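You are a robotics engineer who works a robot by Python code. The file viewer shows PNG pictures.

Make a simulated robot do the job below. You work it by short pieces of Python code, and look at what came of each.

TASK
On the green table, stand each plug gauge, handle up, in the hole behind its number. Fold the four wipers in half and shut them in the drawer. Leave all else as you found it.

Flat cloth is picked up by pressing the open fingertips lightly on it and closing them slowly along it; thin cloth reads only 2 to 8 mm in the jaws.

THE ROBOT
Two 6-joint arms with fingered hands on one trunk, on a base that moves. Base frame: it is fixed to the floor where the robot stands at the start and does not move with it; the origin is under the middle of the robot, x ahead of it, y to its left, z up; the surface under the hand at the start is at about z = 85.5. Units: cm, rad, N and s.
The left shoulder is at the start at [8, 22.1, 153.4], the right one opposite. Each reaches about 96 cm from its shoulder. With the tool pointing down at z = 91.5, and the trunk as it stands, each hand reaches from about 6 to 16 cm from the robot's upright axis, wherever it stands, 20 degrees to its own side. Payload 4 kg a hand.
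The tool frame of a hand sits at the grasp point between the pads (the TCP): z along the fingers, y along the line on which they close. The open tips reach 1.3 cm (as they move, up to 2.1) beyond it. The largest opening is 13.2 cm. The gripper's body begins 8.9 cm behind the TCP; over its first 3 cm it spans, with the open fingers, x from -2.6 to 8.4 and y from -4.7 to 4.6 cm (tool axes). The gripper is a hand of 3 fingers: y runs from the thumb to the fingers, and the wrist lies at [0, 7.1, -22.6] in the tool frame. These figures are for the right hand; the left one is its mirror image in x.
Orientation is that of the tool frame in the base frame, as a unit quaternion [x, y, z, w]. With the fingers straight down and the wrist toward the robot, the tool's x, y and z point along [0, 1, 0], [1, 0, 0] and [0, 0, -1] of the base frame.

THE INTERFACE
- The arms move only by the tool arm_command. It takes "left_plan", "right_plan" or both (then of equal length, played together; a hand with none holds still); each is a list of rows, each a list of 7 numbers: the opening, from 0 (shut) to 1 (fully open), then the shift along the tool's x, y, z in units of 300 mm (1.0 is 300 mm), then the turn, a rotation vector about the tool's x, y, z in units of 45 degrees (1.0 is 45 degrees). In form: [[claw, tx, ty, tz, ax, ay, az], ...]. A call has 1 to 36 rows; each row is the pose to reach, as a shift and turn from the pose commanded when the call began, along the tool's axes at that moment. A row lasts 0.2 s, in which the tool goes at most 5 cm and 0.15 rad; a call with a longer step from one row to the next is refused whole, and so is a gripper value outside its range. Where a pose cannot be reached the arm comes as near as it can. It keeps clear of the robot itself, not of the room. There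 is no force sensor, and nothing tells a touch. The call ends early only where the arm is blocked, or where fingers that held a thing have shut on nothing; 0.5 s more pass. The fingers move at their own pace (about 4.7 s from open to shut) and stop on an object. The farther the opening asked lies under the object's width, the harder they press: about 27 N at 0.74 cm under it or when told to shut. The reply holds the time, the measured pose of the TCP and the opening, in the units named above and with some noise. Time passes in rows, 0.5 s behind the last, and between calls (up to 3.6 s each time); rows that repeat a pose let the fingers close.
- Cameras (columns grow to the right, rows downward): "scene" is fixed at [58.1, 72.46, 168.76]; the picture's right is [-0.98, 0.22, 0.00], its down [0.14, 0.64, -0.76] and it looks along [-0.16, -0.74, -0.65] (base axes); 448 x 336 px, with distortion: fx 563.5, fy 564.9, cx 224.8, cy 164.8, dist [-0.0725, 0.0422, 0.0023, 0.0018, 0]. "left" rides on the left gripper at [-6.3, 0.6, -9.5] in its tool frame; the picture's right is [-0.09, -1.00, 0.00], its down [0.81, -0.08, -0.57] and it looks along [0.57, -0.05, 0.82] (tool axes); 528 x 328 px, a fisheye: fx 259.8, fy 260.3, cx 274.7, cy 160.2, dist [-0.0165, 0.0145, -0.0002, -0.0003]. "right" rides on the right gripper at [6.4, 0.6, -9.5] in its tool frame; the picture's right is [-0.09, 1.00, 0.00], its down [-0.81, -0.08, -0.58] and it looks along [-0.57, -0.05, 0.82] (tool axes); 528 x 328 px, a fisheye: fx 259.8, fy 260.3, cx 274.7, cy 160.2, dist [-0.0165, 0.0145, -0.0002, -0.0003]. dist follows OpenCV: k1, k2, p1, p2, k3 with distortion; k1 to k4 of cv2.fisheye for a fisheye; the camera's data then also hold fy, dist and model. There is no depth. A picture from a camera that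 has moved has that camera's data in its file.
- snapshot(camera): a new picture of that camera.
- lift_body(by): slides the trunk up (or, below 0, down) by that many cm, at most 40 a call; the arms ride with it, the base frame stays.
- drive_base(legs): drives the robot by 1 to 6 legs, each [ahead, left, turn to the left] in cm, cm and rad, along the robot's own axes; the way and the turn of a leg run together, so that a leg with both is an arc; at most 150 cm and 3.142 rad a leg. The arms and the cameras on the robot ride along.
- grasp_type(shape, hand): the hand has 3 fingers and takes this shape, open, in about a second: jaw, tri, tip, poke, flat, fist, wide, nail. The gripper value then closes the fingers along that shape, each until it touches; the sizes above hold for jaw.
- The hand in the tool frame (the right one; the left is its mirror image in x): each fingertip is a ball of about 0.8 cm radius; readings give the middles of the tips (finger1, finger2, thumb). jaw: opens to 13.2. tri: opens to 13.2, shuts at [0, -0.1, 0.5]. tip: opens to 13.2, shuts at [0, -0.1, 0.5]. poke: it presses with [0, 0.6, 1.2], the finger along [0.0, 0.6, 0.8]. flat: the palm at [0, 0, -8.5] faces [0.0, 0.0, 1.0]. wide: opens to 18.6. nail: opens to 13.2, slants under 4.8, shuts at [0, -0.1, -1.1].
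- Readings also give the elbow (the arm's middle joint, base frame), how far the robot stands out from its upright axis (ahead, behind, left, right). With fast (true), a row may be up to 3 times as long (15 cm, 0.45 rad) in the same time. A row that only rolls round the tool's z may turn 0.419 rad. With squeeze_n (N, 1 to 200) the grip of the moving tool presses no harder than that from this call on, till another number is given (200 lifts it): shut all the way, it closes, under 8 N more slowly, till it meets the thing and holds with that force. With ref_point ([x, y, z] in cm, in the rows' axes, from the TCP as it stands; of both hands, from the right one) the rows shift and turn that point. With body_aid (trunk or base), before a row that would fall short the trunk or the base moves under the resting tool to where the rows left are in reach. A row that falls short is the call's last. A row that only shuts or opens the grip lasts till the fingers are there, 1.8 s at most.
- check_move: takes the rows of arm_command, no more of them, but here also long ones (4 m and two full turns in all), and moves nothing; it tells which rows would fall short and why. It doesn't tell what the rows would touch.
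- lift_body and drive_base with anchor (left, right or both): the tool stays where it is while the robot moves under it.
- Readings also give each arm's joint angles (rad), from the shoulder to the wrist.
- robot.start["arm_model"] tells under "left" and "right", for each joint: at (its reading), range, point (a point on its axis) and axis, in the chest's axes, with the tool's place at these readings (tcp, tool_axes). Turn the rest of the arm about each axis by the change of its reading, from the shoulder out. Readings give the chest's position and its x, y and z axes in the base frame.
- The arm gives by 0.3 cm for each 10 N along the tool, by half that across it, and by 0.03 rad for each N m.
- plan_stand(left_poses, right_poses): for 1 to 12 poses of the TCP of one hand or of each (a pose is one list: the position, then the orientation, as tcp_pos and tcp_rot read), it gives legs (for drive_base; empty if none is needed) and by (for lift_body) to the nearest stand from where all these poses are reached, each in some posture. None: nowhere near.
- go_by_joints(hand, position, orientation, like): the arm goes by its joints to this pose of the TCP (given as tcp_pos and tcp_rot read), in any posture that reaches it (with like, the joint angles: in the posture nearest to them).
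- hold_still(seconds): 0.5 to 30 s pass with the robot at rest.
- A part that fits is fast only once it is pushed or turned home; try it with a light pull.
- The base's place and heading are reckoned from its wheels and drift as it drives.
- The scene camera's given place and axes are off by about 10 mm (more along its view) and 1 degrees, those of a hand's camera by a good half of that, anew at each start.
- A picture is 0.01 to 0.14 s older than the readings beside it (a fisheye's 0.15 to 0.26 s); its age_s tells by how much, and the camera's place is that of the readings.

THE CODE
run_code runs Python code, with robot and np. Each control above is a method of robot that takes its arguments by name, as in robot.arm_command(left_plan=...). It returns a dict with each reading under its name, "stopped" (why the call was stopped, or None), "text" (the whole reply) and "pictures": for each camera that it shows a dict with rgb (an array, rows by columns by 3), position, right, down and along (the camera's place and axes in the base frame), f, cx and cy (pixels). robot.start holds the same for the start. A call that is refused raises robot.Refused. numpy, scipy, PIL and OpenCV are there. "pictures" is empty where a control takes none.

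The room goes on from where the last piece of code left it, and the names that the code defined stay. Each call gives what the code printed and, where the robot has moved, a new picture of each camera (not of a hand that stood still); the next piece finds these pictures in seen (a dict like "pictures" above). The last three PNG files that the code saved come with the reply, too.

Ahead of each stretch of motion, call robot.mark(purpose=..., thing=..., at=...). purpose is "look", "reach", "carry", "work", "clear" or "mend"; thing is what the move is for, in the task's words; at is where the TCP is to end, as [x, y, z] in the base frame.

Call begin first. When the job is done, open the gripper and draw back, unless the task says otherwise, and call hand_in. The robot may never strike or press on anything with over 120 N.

Request:
begin()

```text
The code runs in /workdir/runs/start0.
t: 0.0
left_tcp_pos: [67.53, 10.71, 105.35]
left_tcp_rot: [0.707, 0.707, -0.001, -0.002]
left_width: 13.19
left_shape: jaw
left_fingertips: [[-1.17, 7.41, 0.51], [1.24, 7.44, 0.52], [0.04, -7.53, 0.35]]
left_joint angles: [-0.169, 1.206, 0.0, 0.012, 0.115, -1.906, 0.168]
left_elbow: [43.9, 16.0, 143.6]
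right_tcp_pos: [59.18, -36.91, 93.3]
right_tcp_rot: [0.707, 0.707, 0.0, -0.001]
right_width: 13.19
right_shape: jaw
right_fingertips: [[1.17, 7.32, 0.56], [-1.18, 7.39, 0.45], [0.03, -7.47, 0.34]]
right_joint angles: [0.25, 0.703, 0.0, 0.649, -0.178, -2.026, -0.272]
right_elbow: [34.3, -28.8, 127.3]
trunk travel left (down, up): [-78.7, 5.3]
robot x, y, heading: [-0.44, 0.03, -0.0]
stands out: [81.0, 29.0, 30.0, 42.0]
chest position: [0.6, -0.12, 153.43]
chest axes: [[1.0, 0.0, -0.0039], [0.0, 1.0, 0.0008], [0.0039, -0.0008, 1.0]]
at 0 s; pictures: scene, right, left
```

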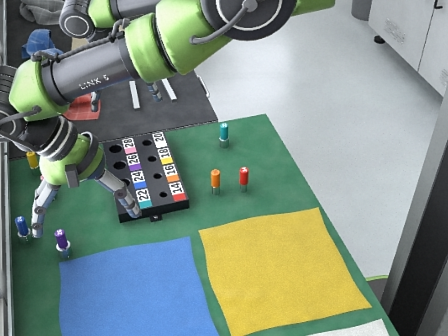

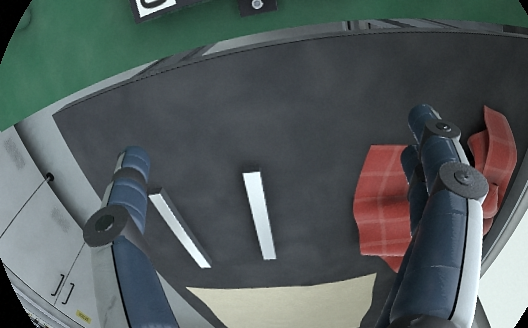

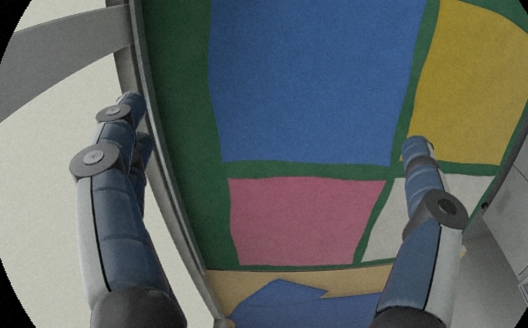

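```python
import cv2, json
from PIL import Image
s=robot.start
for k,v in s.items():
    if k not in('pictures','text'): print(k,v)
for c,p in s['pictures'].items():
    print(c,{k:v for k,v in p.items() if k!='rgb'})
    im=Image.fromarray(p['rgb']); im.resize((im.width*3,im.height*3),Image.LANCZOS).save(f'{c}0.png')
print([m for m in dir(robot) if not m.startswith('_')])
```

```text
stopped None
t 0.0
left_tcp_pos [67.53, 10.71, 105.35]
left_tcp_rot [0.707, 0.707, -0.001, -0.002]
left_width 13.19
left_shape jaw
left_fingertips [[-1.17, 7.41, 0.51], [1.24, 7.44, 0.52], [0.04, -7.53, 0.35]]
left_joint angles [-0.169, 1.206, 0.0, 0.012, 0.115, -1.906, 0.168]
left_elbow [43.9, 16.0, 143.6]
right_tcp_pos [59.18, -36.91, 93.3]
right_tcp_rot [0.707, 0.707, 0.0, -0.001]
right_width 13.19
right_shape jaw
right_fingertips [[1.17, 7.32, 0.56], [-1.18, 7.39, 0.45], [0.03, -7.47, 0.34]]
right_joint angles [0.25, 0.703, 0.0, 0.649, -0.178, -2.026, -0.272]
right_elbow [34.3, -28.8, 127.3]
trunk travel left (down, up) [-78.7, 5.3]
robot x, y, heading [-0.44, 0.03, -0.0]
stands out [81.0, 29.0, 30.0, 42.0]
chest position [0.6, -0.12, 153.43]
chest axes [[1.0, 0.0, -0.0039], [0.0, 1.0, 0.0008], [0.0039, -0.0008, 1.0]]
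arm_model {'left': {'at': [-0.16912, 1.20532, 0.0, 0.01187, 0.11449, -1.90677, 0.1679], 'range': [[-1.8675, 1.8675], [-1.15192, 2.16421], [0.0, 0.0], [0.03491, 2.56563], [-2.86234, 2.86234], [-2.00713, 2.00713], [-3.00197, 3.00197]], 'point': [[7.36, 22.21, 10.39], [7.4, 22.2, 0.03], [17.77, 20.43, -3.95], [43.3, 16.07, -9.68], [52.15, 14.56, -17.0], [73.69, 10.88, -24.96], [69.21, 10.88, -30.34]], 'axis': [[-0.0039, 0.0008, 1.0], [-0.1683, -0.9857, 0.0001], [0.0, 0.0, 0.0], [-0.1683, -0.9857, 0.0001], [-0.9261, 0.1581, 0.3425], [-0.1286, -0.9859, 0.1074], [0.6401, 0.0001, 0.7683]], 'slides': [False, False, False, False, False, False, False], 'tcp': [66.7, 10.87, -47.55], 'tool_axes': [[0.0002, 1.0, -0.0003], [1.0, -0.0002, 0.0035], [0.0035, -0.0004, -1.0]]}, 'right': {'at': [0.24993, 0.70302, 0.0, 0.64874, -0.1775, -2.02615, -0.27227], 'range': [[-1.8675, 1.8675], [-1.15192, 2.16421], [0.0, 0.0], [0.03491, 2.56563], [-2.86234, 2.86234], [-2.00713, 2.00713], [-3.00197, 3.00197]], 'point': [[7.36, -21.96, 10.42], [7.4, -21.97, 0.06], [14.48, -23.77, -8.49], [33.8, -28.7, -25.99], [43.37, -31.14, -32.03], [65.39, -36.76, -36.99], [60.92, -36.76, -42.38]], 'axis': [[0.0039, -0.0008, -1.0], [-0.2473, -0.9689, -0.0002], [0.0, 0.0, 0.0], [-0.2473, -0.9689, -0.0002], [0.9466, -0.2415, -0.2134], [-0.2069, -0.9631, 0.1722], [-0.6383, -0.0006, -0.7698]], 'slides': [False, False, False, False, False, False, False], 'tcp': [58.45, -36.77, -59.59], 'tool_axes': [[-0.0002, 1.0, -0.0006], [1.0, 0.0002, 0.0059], [0.0059, -0.0006, -1.0]]}}
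scene {'position': array([ 58.1 ,  72.46, 168.76]), 'right': array([-0.9765,  0.2157,  0.    ]), 'down': array([ 0.141 ,  0.6384, -0.7567]), 'along': array([-0.1632, -0.7389, -0.6538]), 'f': 563.5, 'cx': 224.8, 'cy': 164.8, 'fy': 564.9, 'dist': array([-0.0725,  0.0422,  0.0023,  0.0018,  0.    ]), 'model': 'radial', 'age_s': 0.04}
right {'position': array([ 59.9 , -30.54, 102.78]), 'right': array([ 0.9957, -0.0929, -0.0026]), 'down': array([-0.0746, -0.8156,  0.5737]), 'along': array([-0.0553, -0.5711, -0.819 ]), 'f': 259.8, 'cx': 274.7, 'cy': 160.2, 'fy': 260.3, 'dist': array([-0.0165,  0.0145, -0.0002, -0.0003]), 'model': 'fisheye', 'age_s': 0.233}
left {'position': array([ 68.18,   4.34, 114.8 ]), 'right': array([-0.9957, -0.092 ,  0.0047]), 'down': array([-0.0723,  0.8134,  0.5772]), 'along': array([-0.0569,  0.5744, -0.8166]), 'f': 259.8, 'cx': 274.7, 'cy': 160.2, 'fy': 260.3, 'dist': array([-0.0165,  0.0145, -0.0002, -0.0003]), 'model': 'fisheye', 'age_s': 0.17}
['Refused', 'start']
at 0 s; pictures: scene0.png, right0.png, left0.png
```

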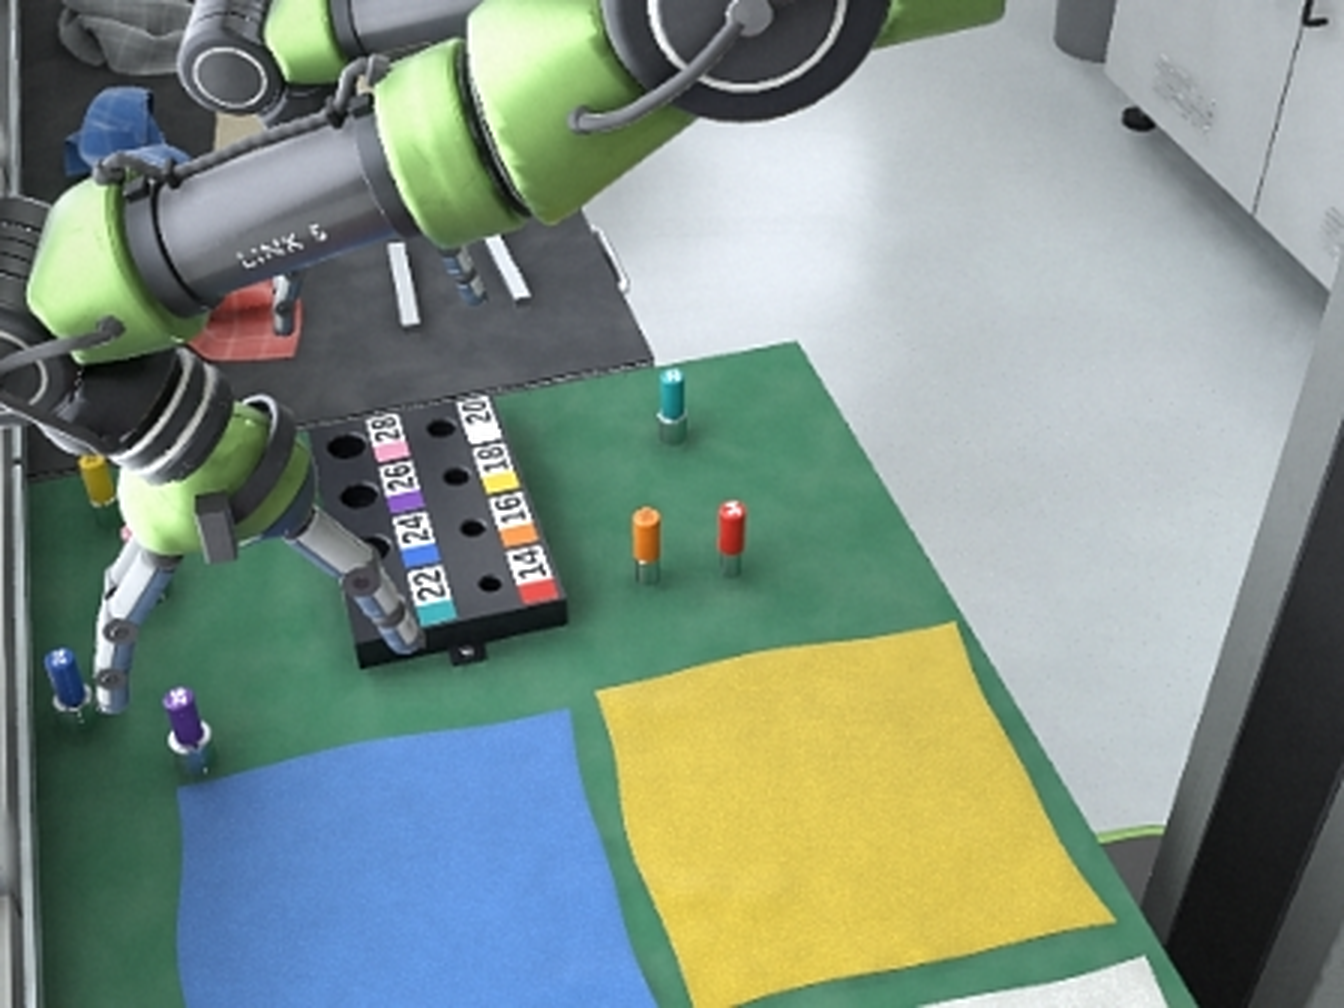

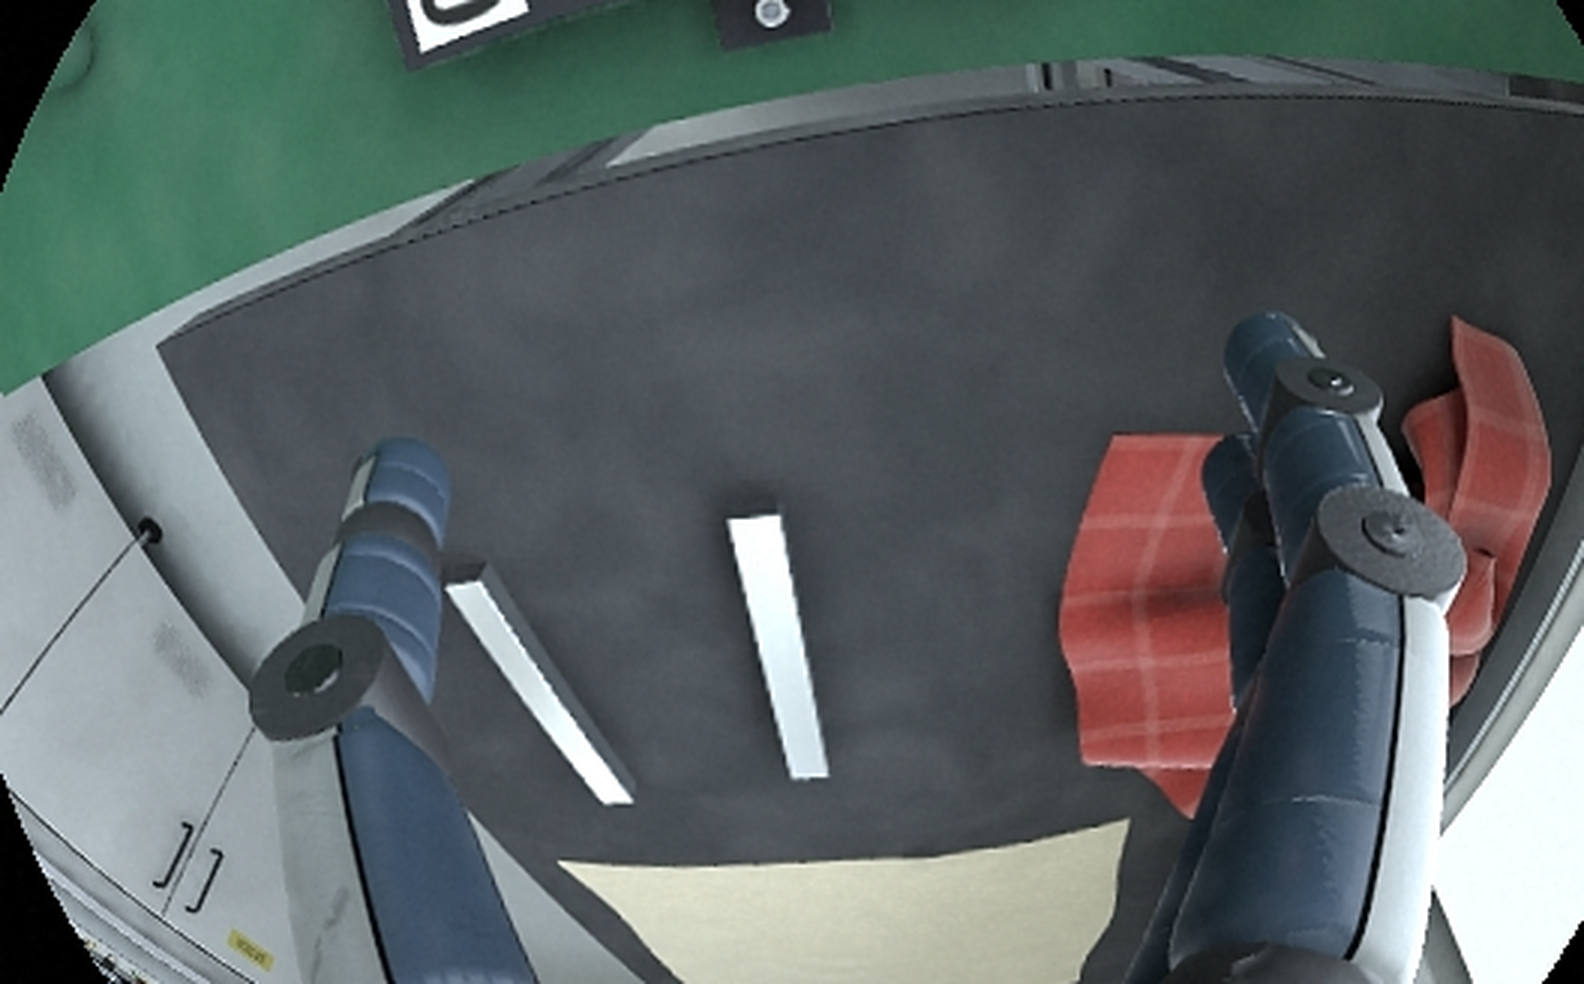

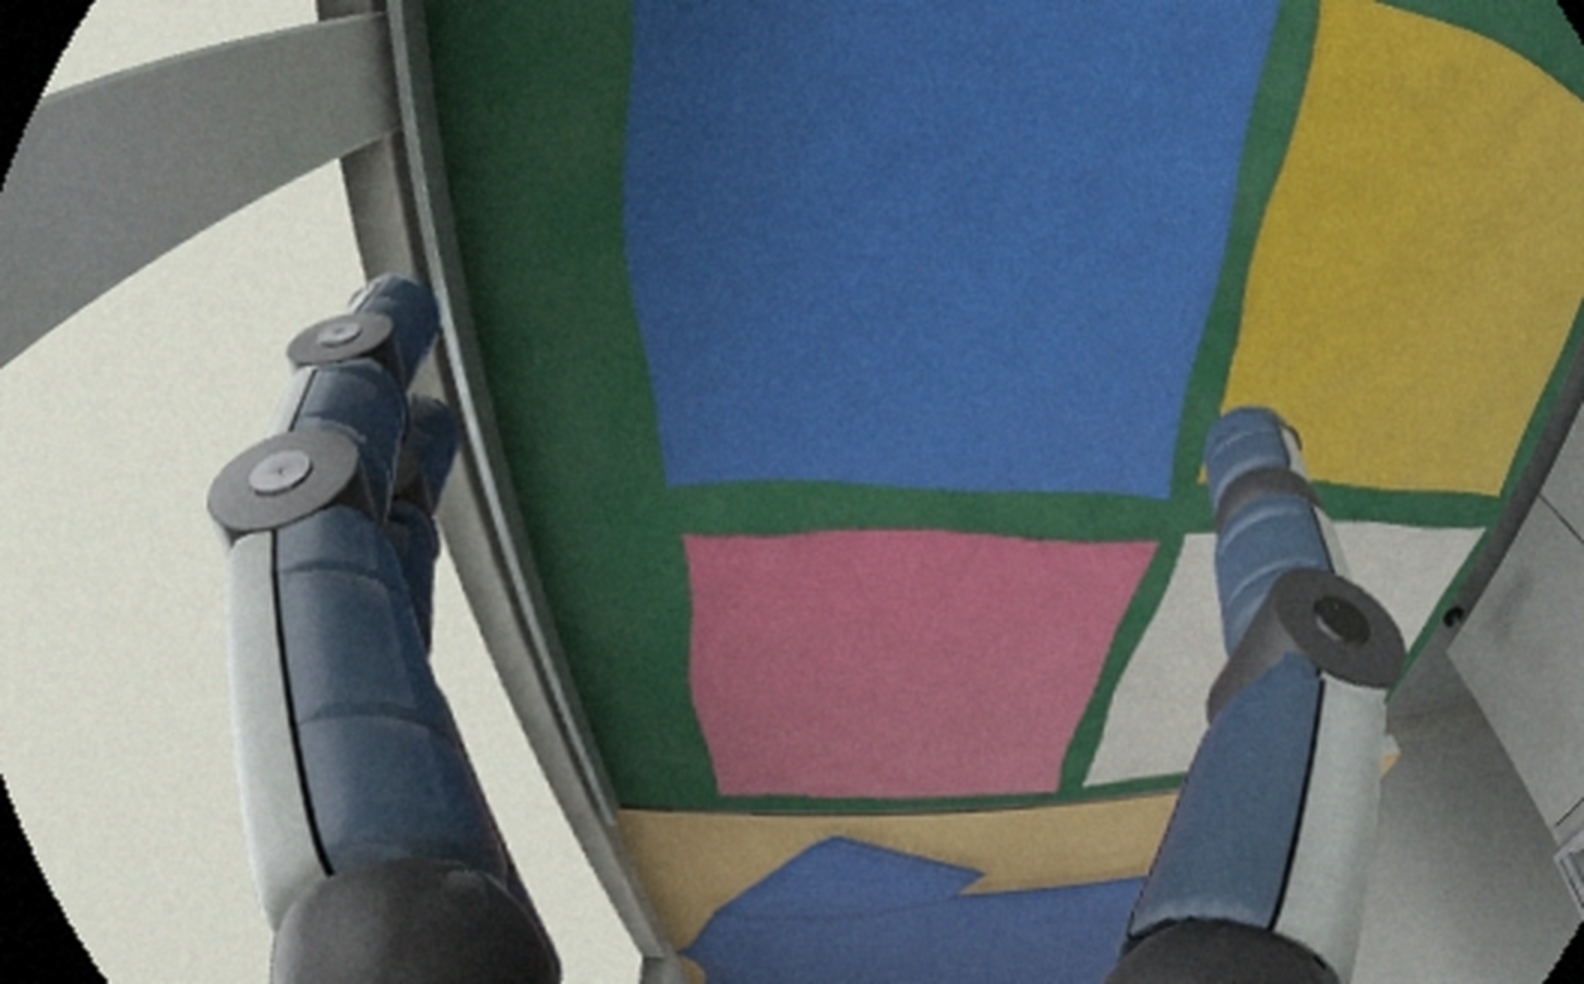

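```python
from scipy.spatial.transform import Rotation as Rot, Slerp
def proj(p,P):
    P=np.asarray(P,float); sh=P.shape[:-1]; d=P.reshape(-1,3)-p['position']
    X=d@p['right'];Y=d@p['down'];Z=d@p['along']
    k=p['dist']
    if p['model']=='fisheye':
        r=np.hypot(X,Y); th=np.arctan2(r,Z)
        td=th*(1+k[0]*th**2+k[1]*th**4+k[2]*th**6+k[3]*th**8)
        sc=td/np.maximum(r,1e-9); u=X*sc; v=Y*sc
        bad=th>1.35
    else:
        x=X/Z;y=Y/Z;r2=x*x+y*y
        rad=1+k[0]*r2+k[1]*r2**2+k[4]*r2**3
        u=x*rad+2*k[2]*x*y+k[3]*(r2+2*x*x); v=y*rad+k[2]*(r2+2*y*y)+2*k[3]*x*y
        bad=(Z<=0)|(r2>0.6)
    o=np.stack([u*p['f']+p['cx'],v*p['fy']+p['cy']],-1)
    o[bad]=-1000
    return o.reshape(sh+(2,))
def ray(p,uv):
    uv=np.asarray(uv,float).reshape(-1,1,2)
    K=np.array([[p['f'],0,p['cx']],[0,p['fy'],p['cy']],[0,0,1]])
    if p['model']=='fisheye':
        u=(uv[:,0,0]-p['cx'])/p['f']; v=(uv[:,0,1]-p['cy'])/p['fy']; td=np.hypot(u,v); th=td.copy(); k=p['dist']
        for _ in range(20): th=td/(1+k[0]*th**2+k[1]*th**4+k[2]*th**6+k[3]*th**8)
        s=np.sin(th)/np.maximum(td,1e-9); c=np.stack([u*s,v*s,np.cos(th)],-1)
    else:
        n=cv2.undistortPoints(uv,K,np.asarray(p['dist'],float)).reshape(-1,2)
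        c=np.c_[n,np.ones(len(n))]; c/=np.linalg.norm(c,axis=1,keepdims=True)
    return c@np.array([p['right'],p['down'],p['along']])
def hit(p,uv,z):
    r=ray(p,uv); t=(z-p['position'][2])/r[:,2]
    o=p['position']+r*t[:,None]
    return o[0] if len(o)==1 else o
def tri(obs):
    A=np.zeros((3,3));b=np.zeros(3)
    for p,uv in obs:
        r=ray(p,uv)[0]; r/=np.linalg.norm(r); M=np.eye(3)-np.outer(r,r); A+=M; b+=M@p['position']
    X=np.linalg.solve(A,b)
    return X,[np.round(proj(p,X)-np.array(uv),1) for p,uv in obs]
def ortho(p,z,xr,yr,s=10,grid=5,name=None):
    # up = +x, left = +y
    xs=np.arange(xr[1],xr[0],-1/s); ys=np.arange(yr[1],yr[0],-1/s)
    X,Y=np.meshgrid(xs,ys,indexing='ij'); uv=proj(p,np.stack([X,Y,np.full_like(X,z)],-1)).astype(np.float32)
    im=cv2.remap(p['rgb'],uv[...,0],uv[...,1],cv2.INTER_CUBIC)
    if grid:
        ov=im.copy()
        for x in np.arange(np.ceil(xr[0]/grid)*grid,xr[1],grid):
            r=int(round((xr[1]-x)*s)); cv2.line(ov,(0,r),(im.shape[1],r),(255,255,255),1)
        for y in np.arange(np.ceil(yr[0]/grid)*grid,yr[1],grid):
            c=int(round((yr[1]-y)*s)); cv2.line(ov,(c,0),(c,im.shape[0]),(255,255,255),1)
        im=cv2.addWeighted(im,0.75,ov,0.25,0)
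        for x in np.arange(np.ceil(xr[0]/grid)*grid,xr[1],grid):
            cv2.putText(im,f'{x:g}',(2,int(round((xr[1]-x)*s))-2),0,0.45,(255,80,80),1)
        for y in np.arange(np.ceil(yr[0]/grid)*grid,yr[1],grid):
            cv2.putText(im,f'{y:g}',(int(round((yr[1]-y)*s))+2,12),0,0.45,(255,80,80),1)
    if name: Image.fromarray(im).save(name)
    return im
def crop(p,u0,v0,u1,v1,s=6,name='crop.png',gamma=1.0,tick=10):
    im=p['rgb'] if isinstance(p,dict) else p
    M=np.array([[s,0,-u0*s],[0,s,-v0*s]],float)
    o=cv2.warpAffine(im,M,(int((u1-u0)*s),int((v1-v0)*s)),flags=cv2.INTER_CUBIC)
    if gamma!=1: o=(255*(o/255.)**gamma).astype(np.uint8)
    o=np.ascontiguousarray(o)
    for u in range(int(np.ceil(u0/tick)*tick),int(u1),tick):
        c=int((u-u0)*s); cv2.line(o,(c,0),(c,6),(255,0,0),1); cv2.putText(o,str(u),(c+2,16),0,0.4,(255,0,0),1)
    for v in range(int(np.ceil(v0/tick)*tick),int(v1),tick):
        c=int((v-v0)*s); cv2.line(o,(0,c),(6,c),(255,0,0),1); cv2.putText(o,str(v),(8,c+4),0,0.4,(255,0,0),1)
    if name: Image.fromarray(o).save(name)
    return o
P0=robot.start['pictures']
ortho(P0['scene'],85.5,(15,95),(-70,70),name='o1.png')
ortho(P0['left'],85.5,(15,95),(-40,100),name='o2.png')
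ortho(P0['right'],85.5,(15,95),(-110,-10),name='o3.png')
```

```text
at 0 s; pictures: o1.png, o2.png, o3.png
```

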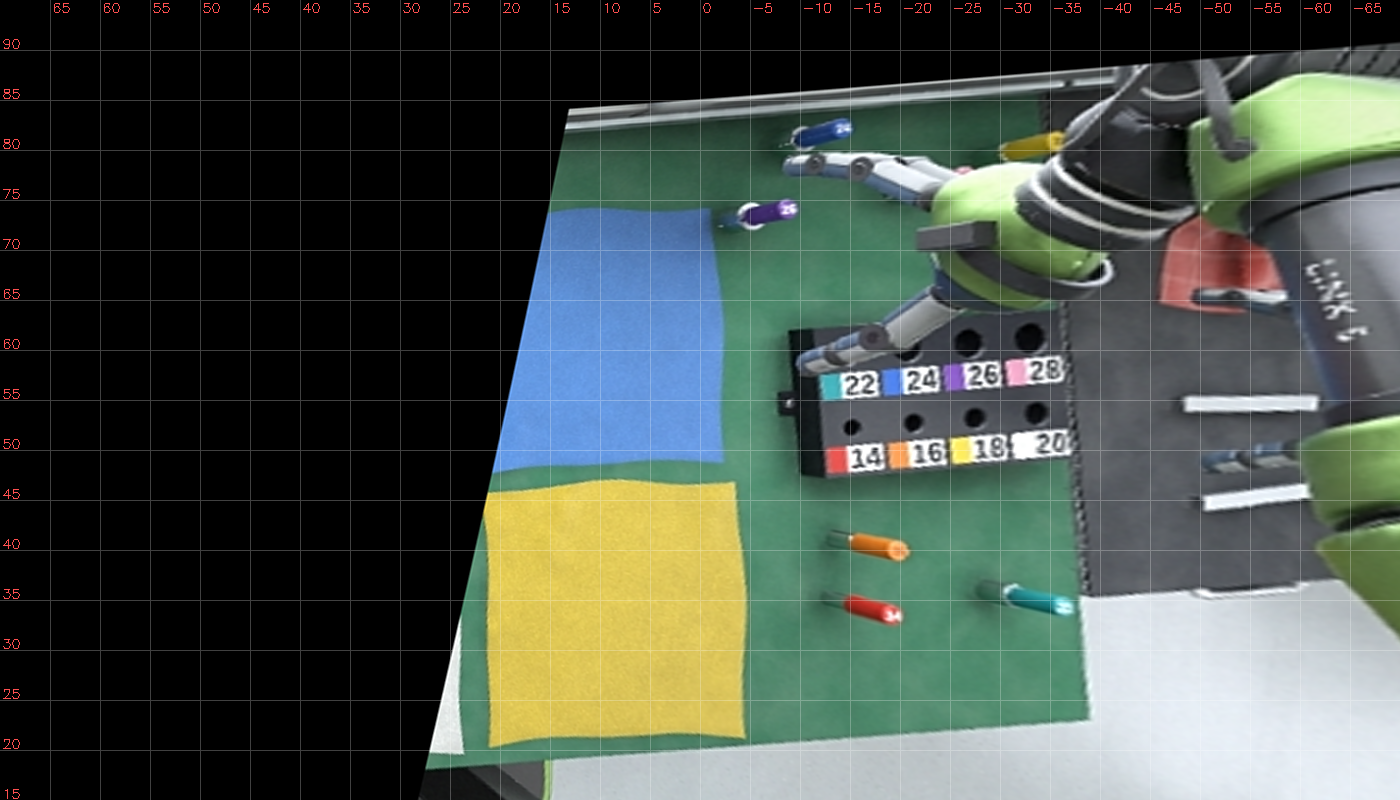

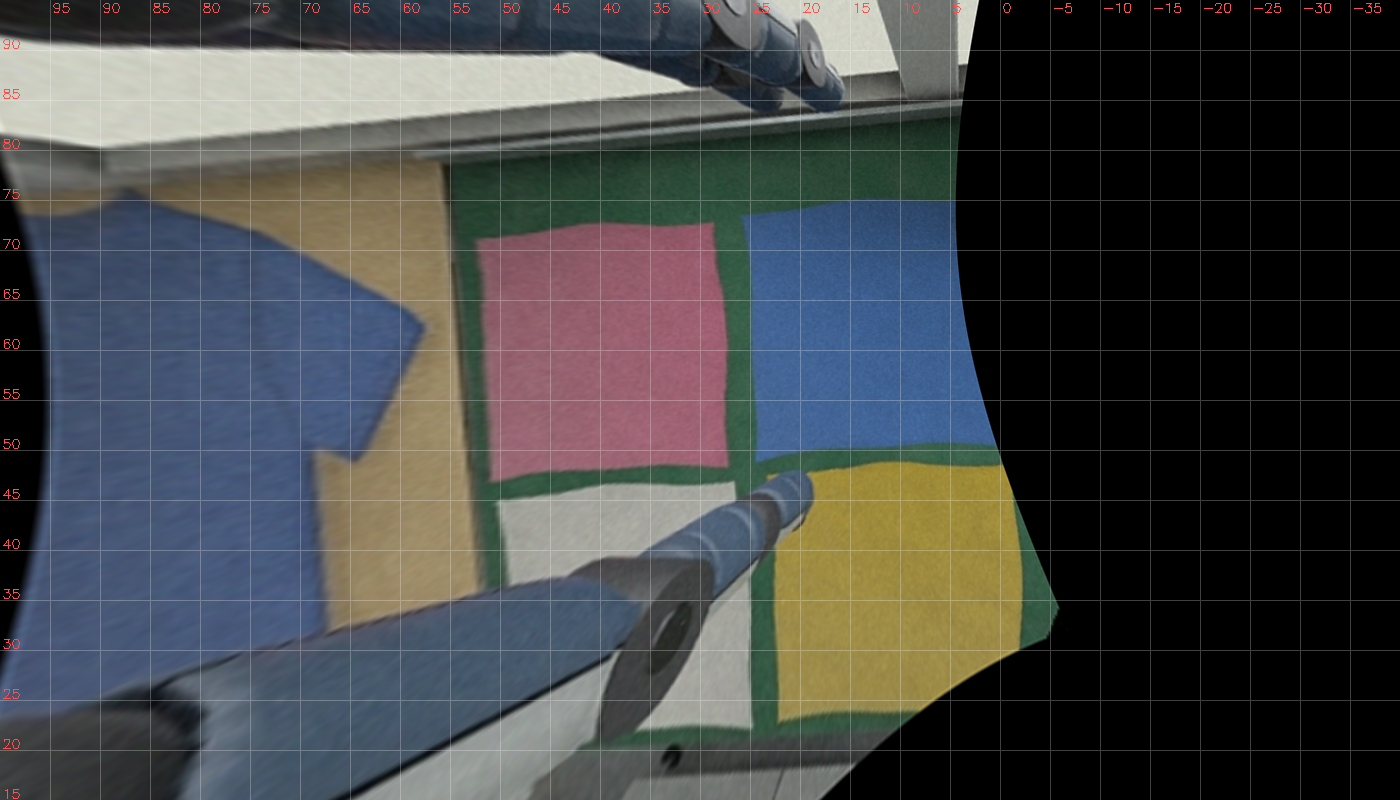

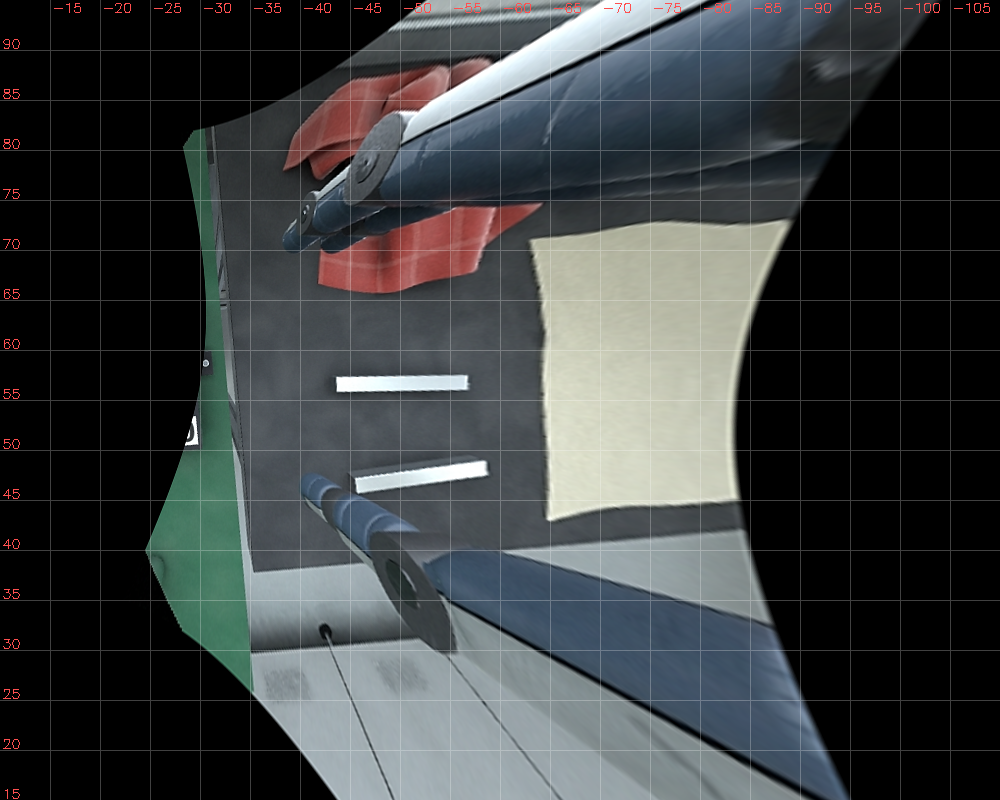

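```python
from scipy.optimize import least_squares
AM=robot.start['arm_model']
def fk_chest(h,q,pts=False):
    m=AM[h]; R=np.eye(3); t=np.zeros(3); out=[]
    for i in range(7):
        a=np.array(m['axis'][i],float); p=np.array(m['point'][i],float)
        out.append(R@p+t)
        if np.linalg.norm(a)<.5: continue
        Ri=Rot.from_rotvec(a/np.linalg.norm(a)*(q[i]-m['at'][i])).as_matrix()
        t=R@(p-Ri@p)+t; R=R@Ri
    T=R@np.array(m['tcp'])+t; A=R@np.array(m['tool_axes']).T
    return (T,A,np.array(out)) if pts else (T,A)
ST=dict(robot.start)
def chest(st=None):
    st=st or ST
    return np.array(st['chest position']),np.array(st['chest axes']).T
def fk(h,q,ch=None,pts=False):
    c,C=ch or chest(); r=fk_chest(h,q,True)
    return (C@r[0]+c,C@r[1],r[2]@C.T+c) if pts else (C@r[0]+c,C@r[1])
for h in('left','right'): print(fk(h,ST[h+'_joint angles'],pts=True))
IDX=[0,1,3,4,5,6]
def ik(h,pos,R,q0,ch=None):
    rg=np.array(AM[h]['range'])[IDX]
    def f(x):
        q=np.zeros(7);q[IDX]=x; T,A=fk(h,q,ch)
        return np.r_[T-pos,30*Rot.from_matrix(A@R.T).as_rotvec()]
    x0=np.clip(np.array(q0)[IDX],rg[:,0]+1e-4,rg[:,1]-1e-4)
    r=least_squares(f,x0,bounds=(rg[:,0],rg[:,1]),max_nfev=40)
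    q=np.zeros(7);q[IDX]=r.x
    return q,np.linalg.norm(r.fun)
R0=np.array([[0,1,0],[1,0,0],[0,0,-1.]]).T
def Rz(d): return Rot.from_euler('z',d,degrees=True).as_matrix()
def Rd(yaw): return Rz(yaw)@R0   # yaw = heading of tool y
np.set_printoptions(precision=2,suppress=True,linewidth=160)
pts={'red':(36,-11),'teal':(37,-26),'purple':(73,-1),'blue':(81,-6),'yel':(80,-25),'h14':(54,-10),'h28':(62,-27)}
for yaw in (0,45,90,135,-45,-90,-135):
    print('yaw',yaw)
    for n,xy in pts.items():
        q,e=ik('right',np.r_[xy,92],Rd(yaw),[0.25,.7,0,.65,0,-1.6,-np.radians(yaw)*-1*0+(-1 if yaw<0 else 1)*abs(np.radians(yaw))*0.8])
        print('  ',n,q,round(e,2))
print(hit(P0['scene'],(1130/3,835/3),25),hit(P0['scene'],(1130/3,835/3),10))
```

```text
(array([ 67.16813447,  10.77504783, 105.66780632]), array([[-2.57095424e-04,  1.00001314e+00,  1.07714645e-03],
       [ 1.00000034e+00,  2.53079174e-04, -2.42203307e-04],
       [-1.43177133e-04,  1.07700467e-03, -1.00001352e+00]]), array([[  8.000521  ,  22.081688  , 163.809064  ],
       [  8.00011721,  22.07997595, 153.4489    ],
       [ 18.35750062,  20.3139427 , 149.43418474],
       [ 43.86958006,  15.96092096, 143.61872733],
       [ 52.69708282,  14.45683372, 136.27025524],
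       [ 74.21289851,  10.78469009, 128.24098373],
       [ 69.71984209,  10.78349808, 122.87181187]]))
(array([ 58.82443344, -36.86252532,  93.58810085]), array([[-5.95603141e-05,  1.00002248e+00,  2.25637450e-03],
       [ 1.00000037e+00,  5.41092496e-05, -5.36641732e-04],
       [-5.35585205e-04,  2.25646447e-03, -1.00002282e+00]]), array([[  8.000638  , -22.088336  , 163.803728  ],
       [  8.00023388, -22.09004797, 153.443564  ],
       [ 15.04659709, -23.88365878, 144.86436658],
       [ 34.29766227, -28.8009194 , 127.28467719],
       [ 43.84534918, -31.23711653, 121.20776688],
       [ 65.84678651, -36.85498632, 116.16284353],
       [ 61.35714265, -36.8539899 , 110.78912402]]))
yaw 0
   red [-0.35 -0.14  0.    1.67  0.25 -2.01  0.43] 7.21
   teal [ 0.13 -0.17  0.    1.69 -0.09 -2.01 -0.16] 8.06
   purple [-0.29  0.98  0.    0.21  0.18 -1.67  0.26] 9.95
   blue [-0.2   1.    0.    0.21  0.13 -1.62  0.18] 14.68
   yel [ 0.04  0.99  0.    0.21 -0.02 -1.65 -0.03] 12.83
   h14 [-0.23  0.6   0.    0.72  0.16 -2.01  0.25] 2.8
   h28 [ 0.08  0.9   0.    0.21 -0.05 -1.8  -0.07] 0.37
yaw 45
   red [-0.41 -0.14  0.    1.68 -0.27 -2.01 -0.46] 7.04
   teal [ 0.   -0.15  0.    1.76 -0.53 -2.01 -0.94] 2.77
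   purple [-0.35  0.97  0.    0.21 -0.27 -1.64 -0.38] 9.69
   blue [-0.26  1.    0.    0.21 -0.33 -1.56 -0.46] 14.1
   yel [-0.02  0.98  0.    0.21 -0.46 -1.51 -0.65] 11.43
   h14 [-0.32  0.51  0.    0.88 -0.33 -2.01 -0.52] 2.07
   h28 [-0.    0.7   0.    0.61 -0.49 -1.81 -0.78] 0.0
yaw 90
   red [-0.58 -0.13  0.    1.77 -0.63 -1.99 -1.16] 0.0
   teal [-0.11 -0.24  0.    1.88 -0.7  -1.69 -1.53] 0.0
   purple [-0.4   0.95  0.    0.21 -0.64 -1.37 -0.97] 7.09
   blue [-0.3   0.97  0.    0.21 -0.68 -1.26 -1.03] 11.31
   yel [-0.05  0.95  0.    0.21 -0.75 -1.16 -1.21] 8.15
   h14 [-0.39  0.33  0.    1.22 -0.66 -1.8  -1.25] 0.0
   h28 [-0.04  0.47  0.    1.   -0.7  -1.52 -1.48] 0.0
yaw 135
   red [ 0.45 -0.73  0.    2.03  0.51 -0.55  3.  ] 20.51
   teal [ 0.62 -0.56  0.    2.02  0.32 -0.72  3.  ] 12.84
   purple [-0.41  0.92  0.    0.21  2.34  0.95  1.62] 3.4
   blue [-0.29  0.95  0.    0.21  2.33  0.83  1.55] 7.72
   yel [ 0.16  0.9   0.    0.03  0.62 -0.04  3.  ] 16.02
   h14 [ 0.15 -0.12  0.    1.43  0.6  -0.4   3.  ] 24.98
   h28 [ 0.35  0.21  0.    1.2   0.4  -0.61  3.  ] 18.67
yaw -45
   red [-0.18 -0.12  0.    1.77  0.62 -2.01  1.13] 0.0
   teal [ 0.2  -0.16  0.    1.73  0.4  -2.01  0.7 ] 5.31
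   purple [-0.23  0.96  0.    0.21  0.58 -1.44  0.85] 7.75
   blue [-0.15  0.99  0.    0.21  0.54 -1.42  0.78] 12.76
   yel [ 0.1   0.98  0.    0.21  0.42 -1.53  0.59] 11.68
   h14 [-0.14  0.38  0.    1.14  0.58 -1.93  1.02] 0.0
   h28 [ 0.17  0.76  0.    0.5   0.4  -1.83  0.61] 0.0
yaw -90
   red [-0.14 -0.26  0.    1.9   0.69 -1.53  1.72] 0.0
   teal [ 0.36 -0.19  0.    1.83  0.68 -1.86  1.33] 0.0
   purple [-0.22  0.93  0.    0.21  0.79 -1.04  1.4 ] 4.14
   blue [-0.13  0.96  0.    0.21  0.79 -1.04  1.33] 9.3
   yel [ 0.13  0.96  0.    0.21  0.72 -1.2   1.15] 8.53
   h14 [-0.11  0.22  0.    1.37  0.69 -1.52  1.67] 0.0
   h28 [ 0.22  0.52  0.    0.92  0.68 -1.61  1.32] 0.0
yaw -135
   red [-0.7  -0.47  0.    2.   -0.24 -0.81 -3.  ] 9.02
   teal [-0.53 -0.65  0.    2.03 -0.42 -0.63 -3.  ] 16.87
   purple [-0.42  0.94  0.    0.03 -0.41 -0.2  -3.  ] 10.64
   blue [-0.32  0.95  0.    0.03 -0.48 -0.12 -3.  ] 13.64
   yel [ 0.11  0.93  0.    0.21 -2.35  0.75 -1.39] 4.98
   h14 [-0.51 -0.    0.    1.55 -0.29 -0.78 -3.  ] 14.49
   h28 [ 0.21  0.92  0.    0.03 -2.3   0.87 -1.53] 7.31
[-13.06 -25.85  25.  ] [-20.48 -36.11  10.  ]
at 0 s; pictures: none, as the robot has not moved
```

```python
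def snap(c,n=1):
    ps=[robot.snapshot(camera=c) for _ in range(n)]
    p=dict(ps[-1]['pictures'][c])
    if n>1:
        p['rgb']=np.clip(np.mean([q['pictures'][c]['rgb'] for q in ps],0)+.5,0,255).astype(np.uint8)
        for k in('position','right','down','along'): p[k]=np.mean([q['pictures'][c][k] for q in ps],0)
    return p,ps
p,ps=snap('scene',4)
print(ps[0].keys()); print(ps[0]['text']); print(ps[-1]['text'])
S0=p
crop(p,90,100,270,230,7,'c1.png'); crop(p,0,130,100,280,7,'c2.png')
```

```text
dict_keys(['stopped', 'text', 'taken', 'pictures'])
taken
taken
at 0 s; pictures: c1.png, c2.png
```

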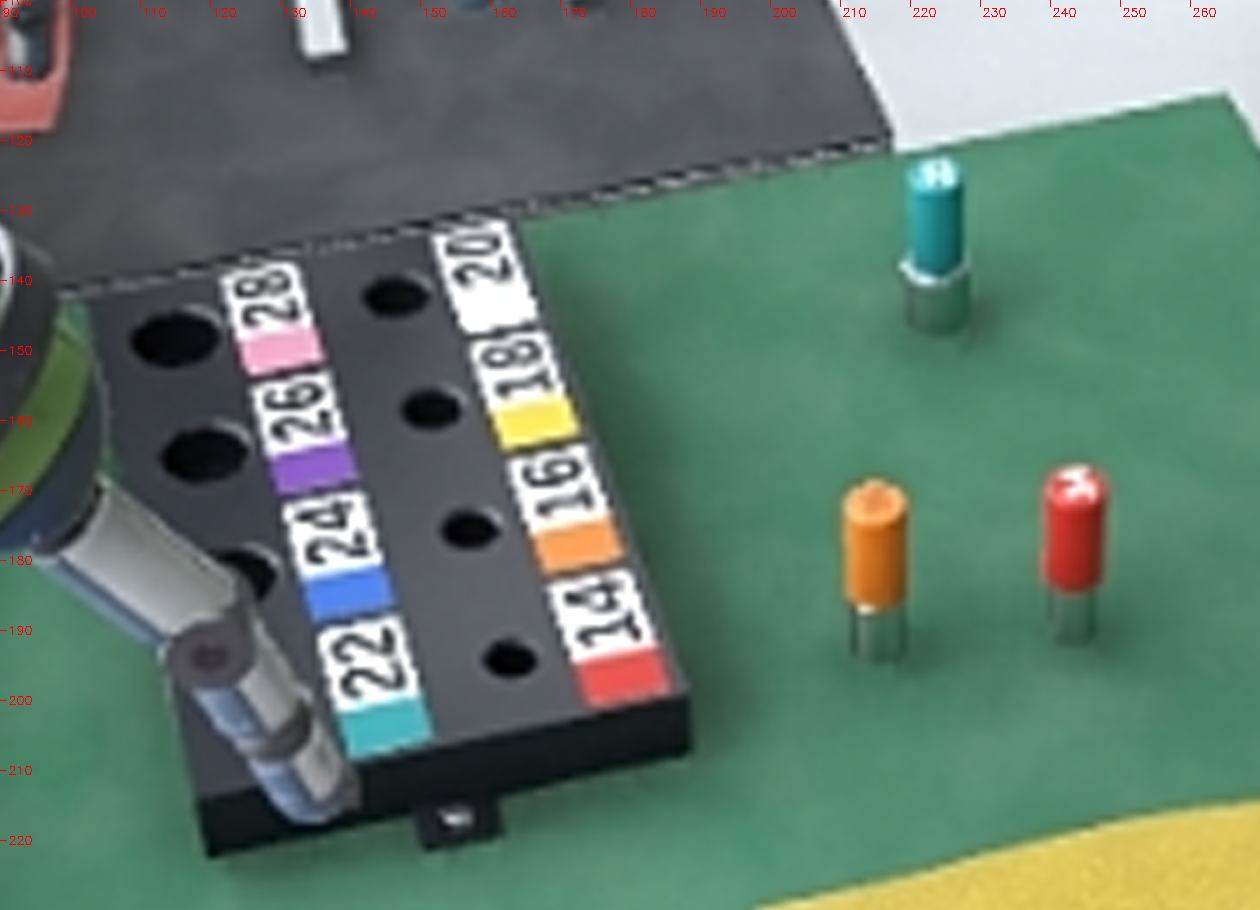

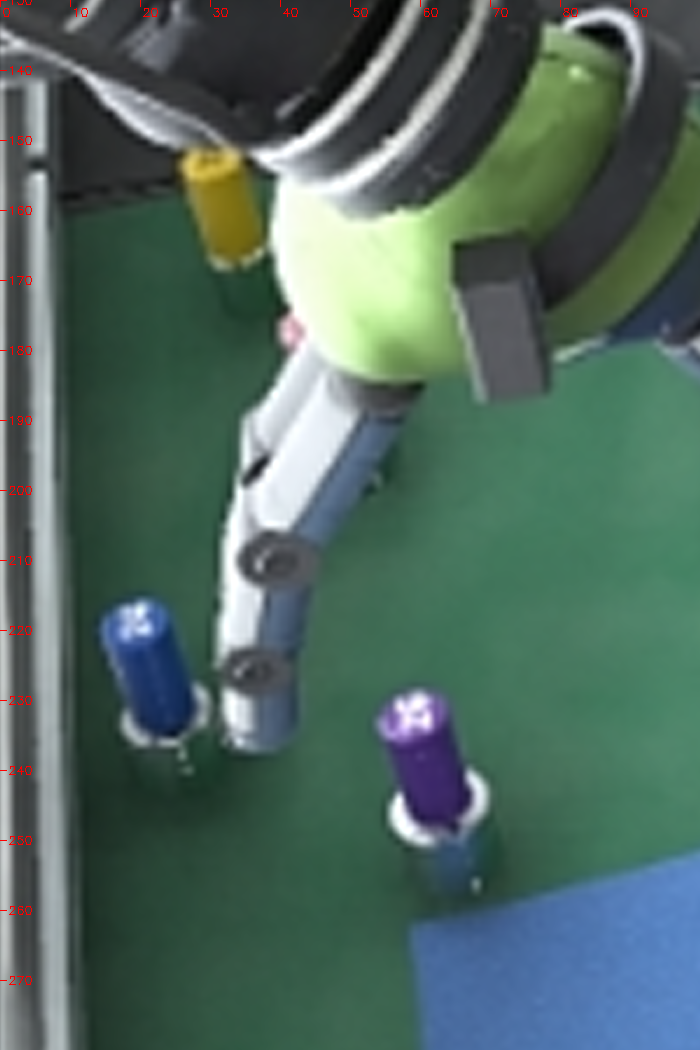

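```python
def view(p,along,up=(0,0,1),f=400,W=1000,H=800,name=None,gamma=1):
    a=np.array(along,float);a/=np.linalg.norm(a); r=np.cross(a,up); r/=np.linalg.norm(r); d=np.cross(a,r)
    U,V=np.meshgrid(np.arange(W)-W/2,np.arange(H)-H/2)
    D=a+U[...,None]/f*r+V[...,None]/f*d
    uv=proj(p,p['position']+D*10).astype(np.float32)
    im=cv2.remap(p['rgb'],uv[...,0],uv[...,1],cv2.INTER_CUBIC)
    if gamma!=1: im=(255*(im/255.)**gamma).astype(np.uint8)
    if name: Image.fromarray(im).save(name)
    return dict(rgb=im,position=p['position'],right=r,down=d,along=a,f=f,fy=f,cx=W/2,cy=H/2,dist=np.zeros(5),model='radial')
L0,_=snap('left',4); Rr0,_=snap('right',4)
view(L0,(1,0.6,-1),name='v1.png',f=450,gamma=.7); view(Rr0,(1,-.6,-.6),name='v2.png',f=450,gamma=.8)
crop(S0,0,0,60,336,4,'v3.png',gamma=.7,tick=20)
for uv in [(448,90),(378,310),(400,280),(448,140)]:
    r=ray(S0,uv)[0]; c=S0['position']
    print(uv,[np.round(c+r*(y-c[1])/r[1],1) for y in (10,0,-10)])
print(proj(S0,np.array([68.18,4.34,114.8])))
```

```text
(448, 90) [array([  9.6,  10. , 122. ]), array([  1.9,   0. , 114.6]), array([ -5.9, -10. , 107.1])]
(378, 310) [array([10.3, 10. , 65.7]), array([ 2.7,  0. , 49.2]), array([ -5. , -10. ,  32.7])]
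(400, 280) [array([ 7.3, 10. , 75.3]), array([-0.9,  0. , 60.3]), array([ -9. , -10. ,  45.3])]
(448, 140) [array([  6.8,  10. , 111.9]), array([ -1.4,   0. , 102.8]), array([ -9.6, -10. ,  93.7])]
[ 61.38 156.66]
at 0 s; pictures: v1.png, v2.png, v3.png
```

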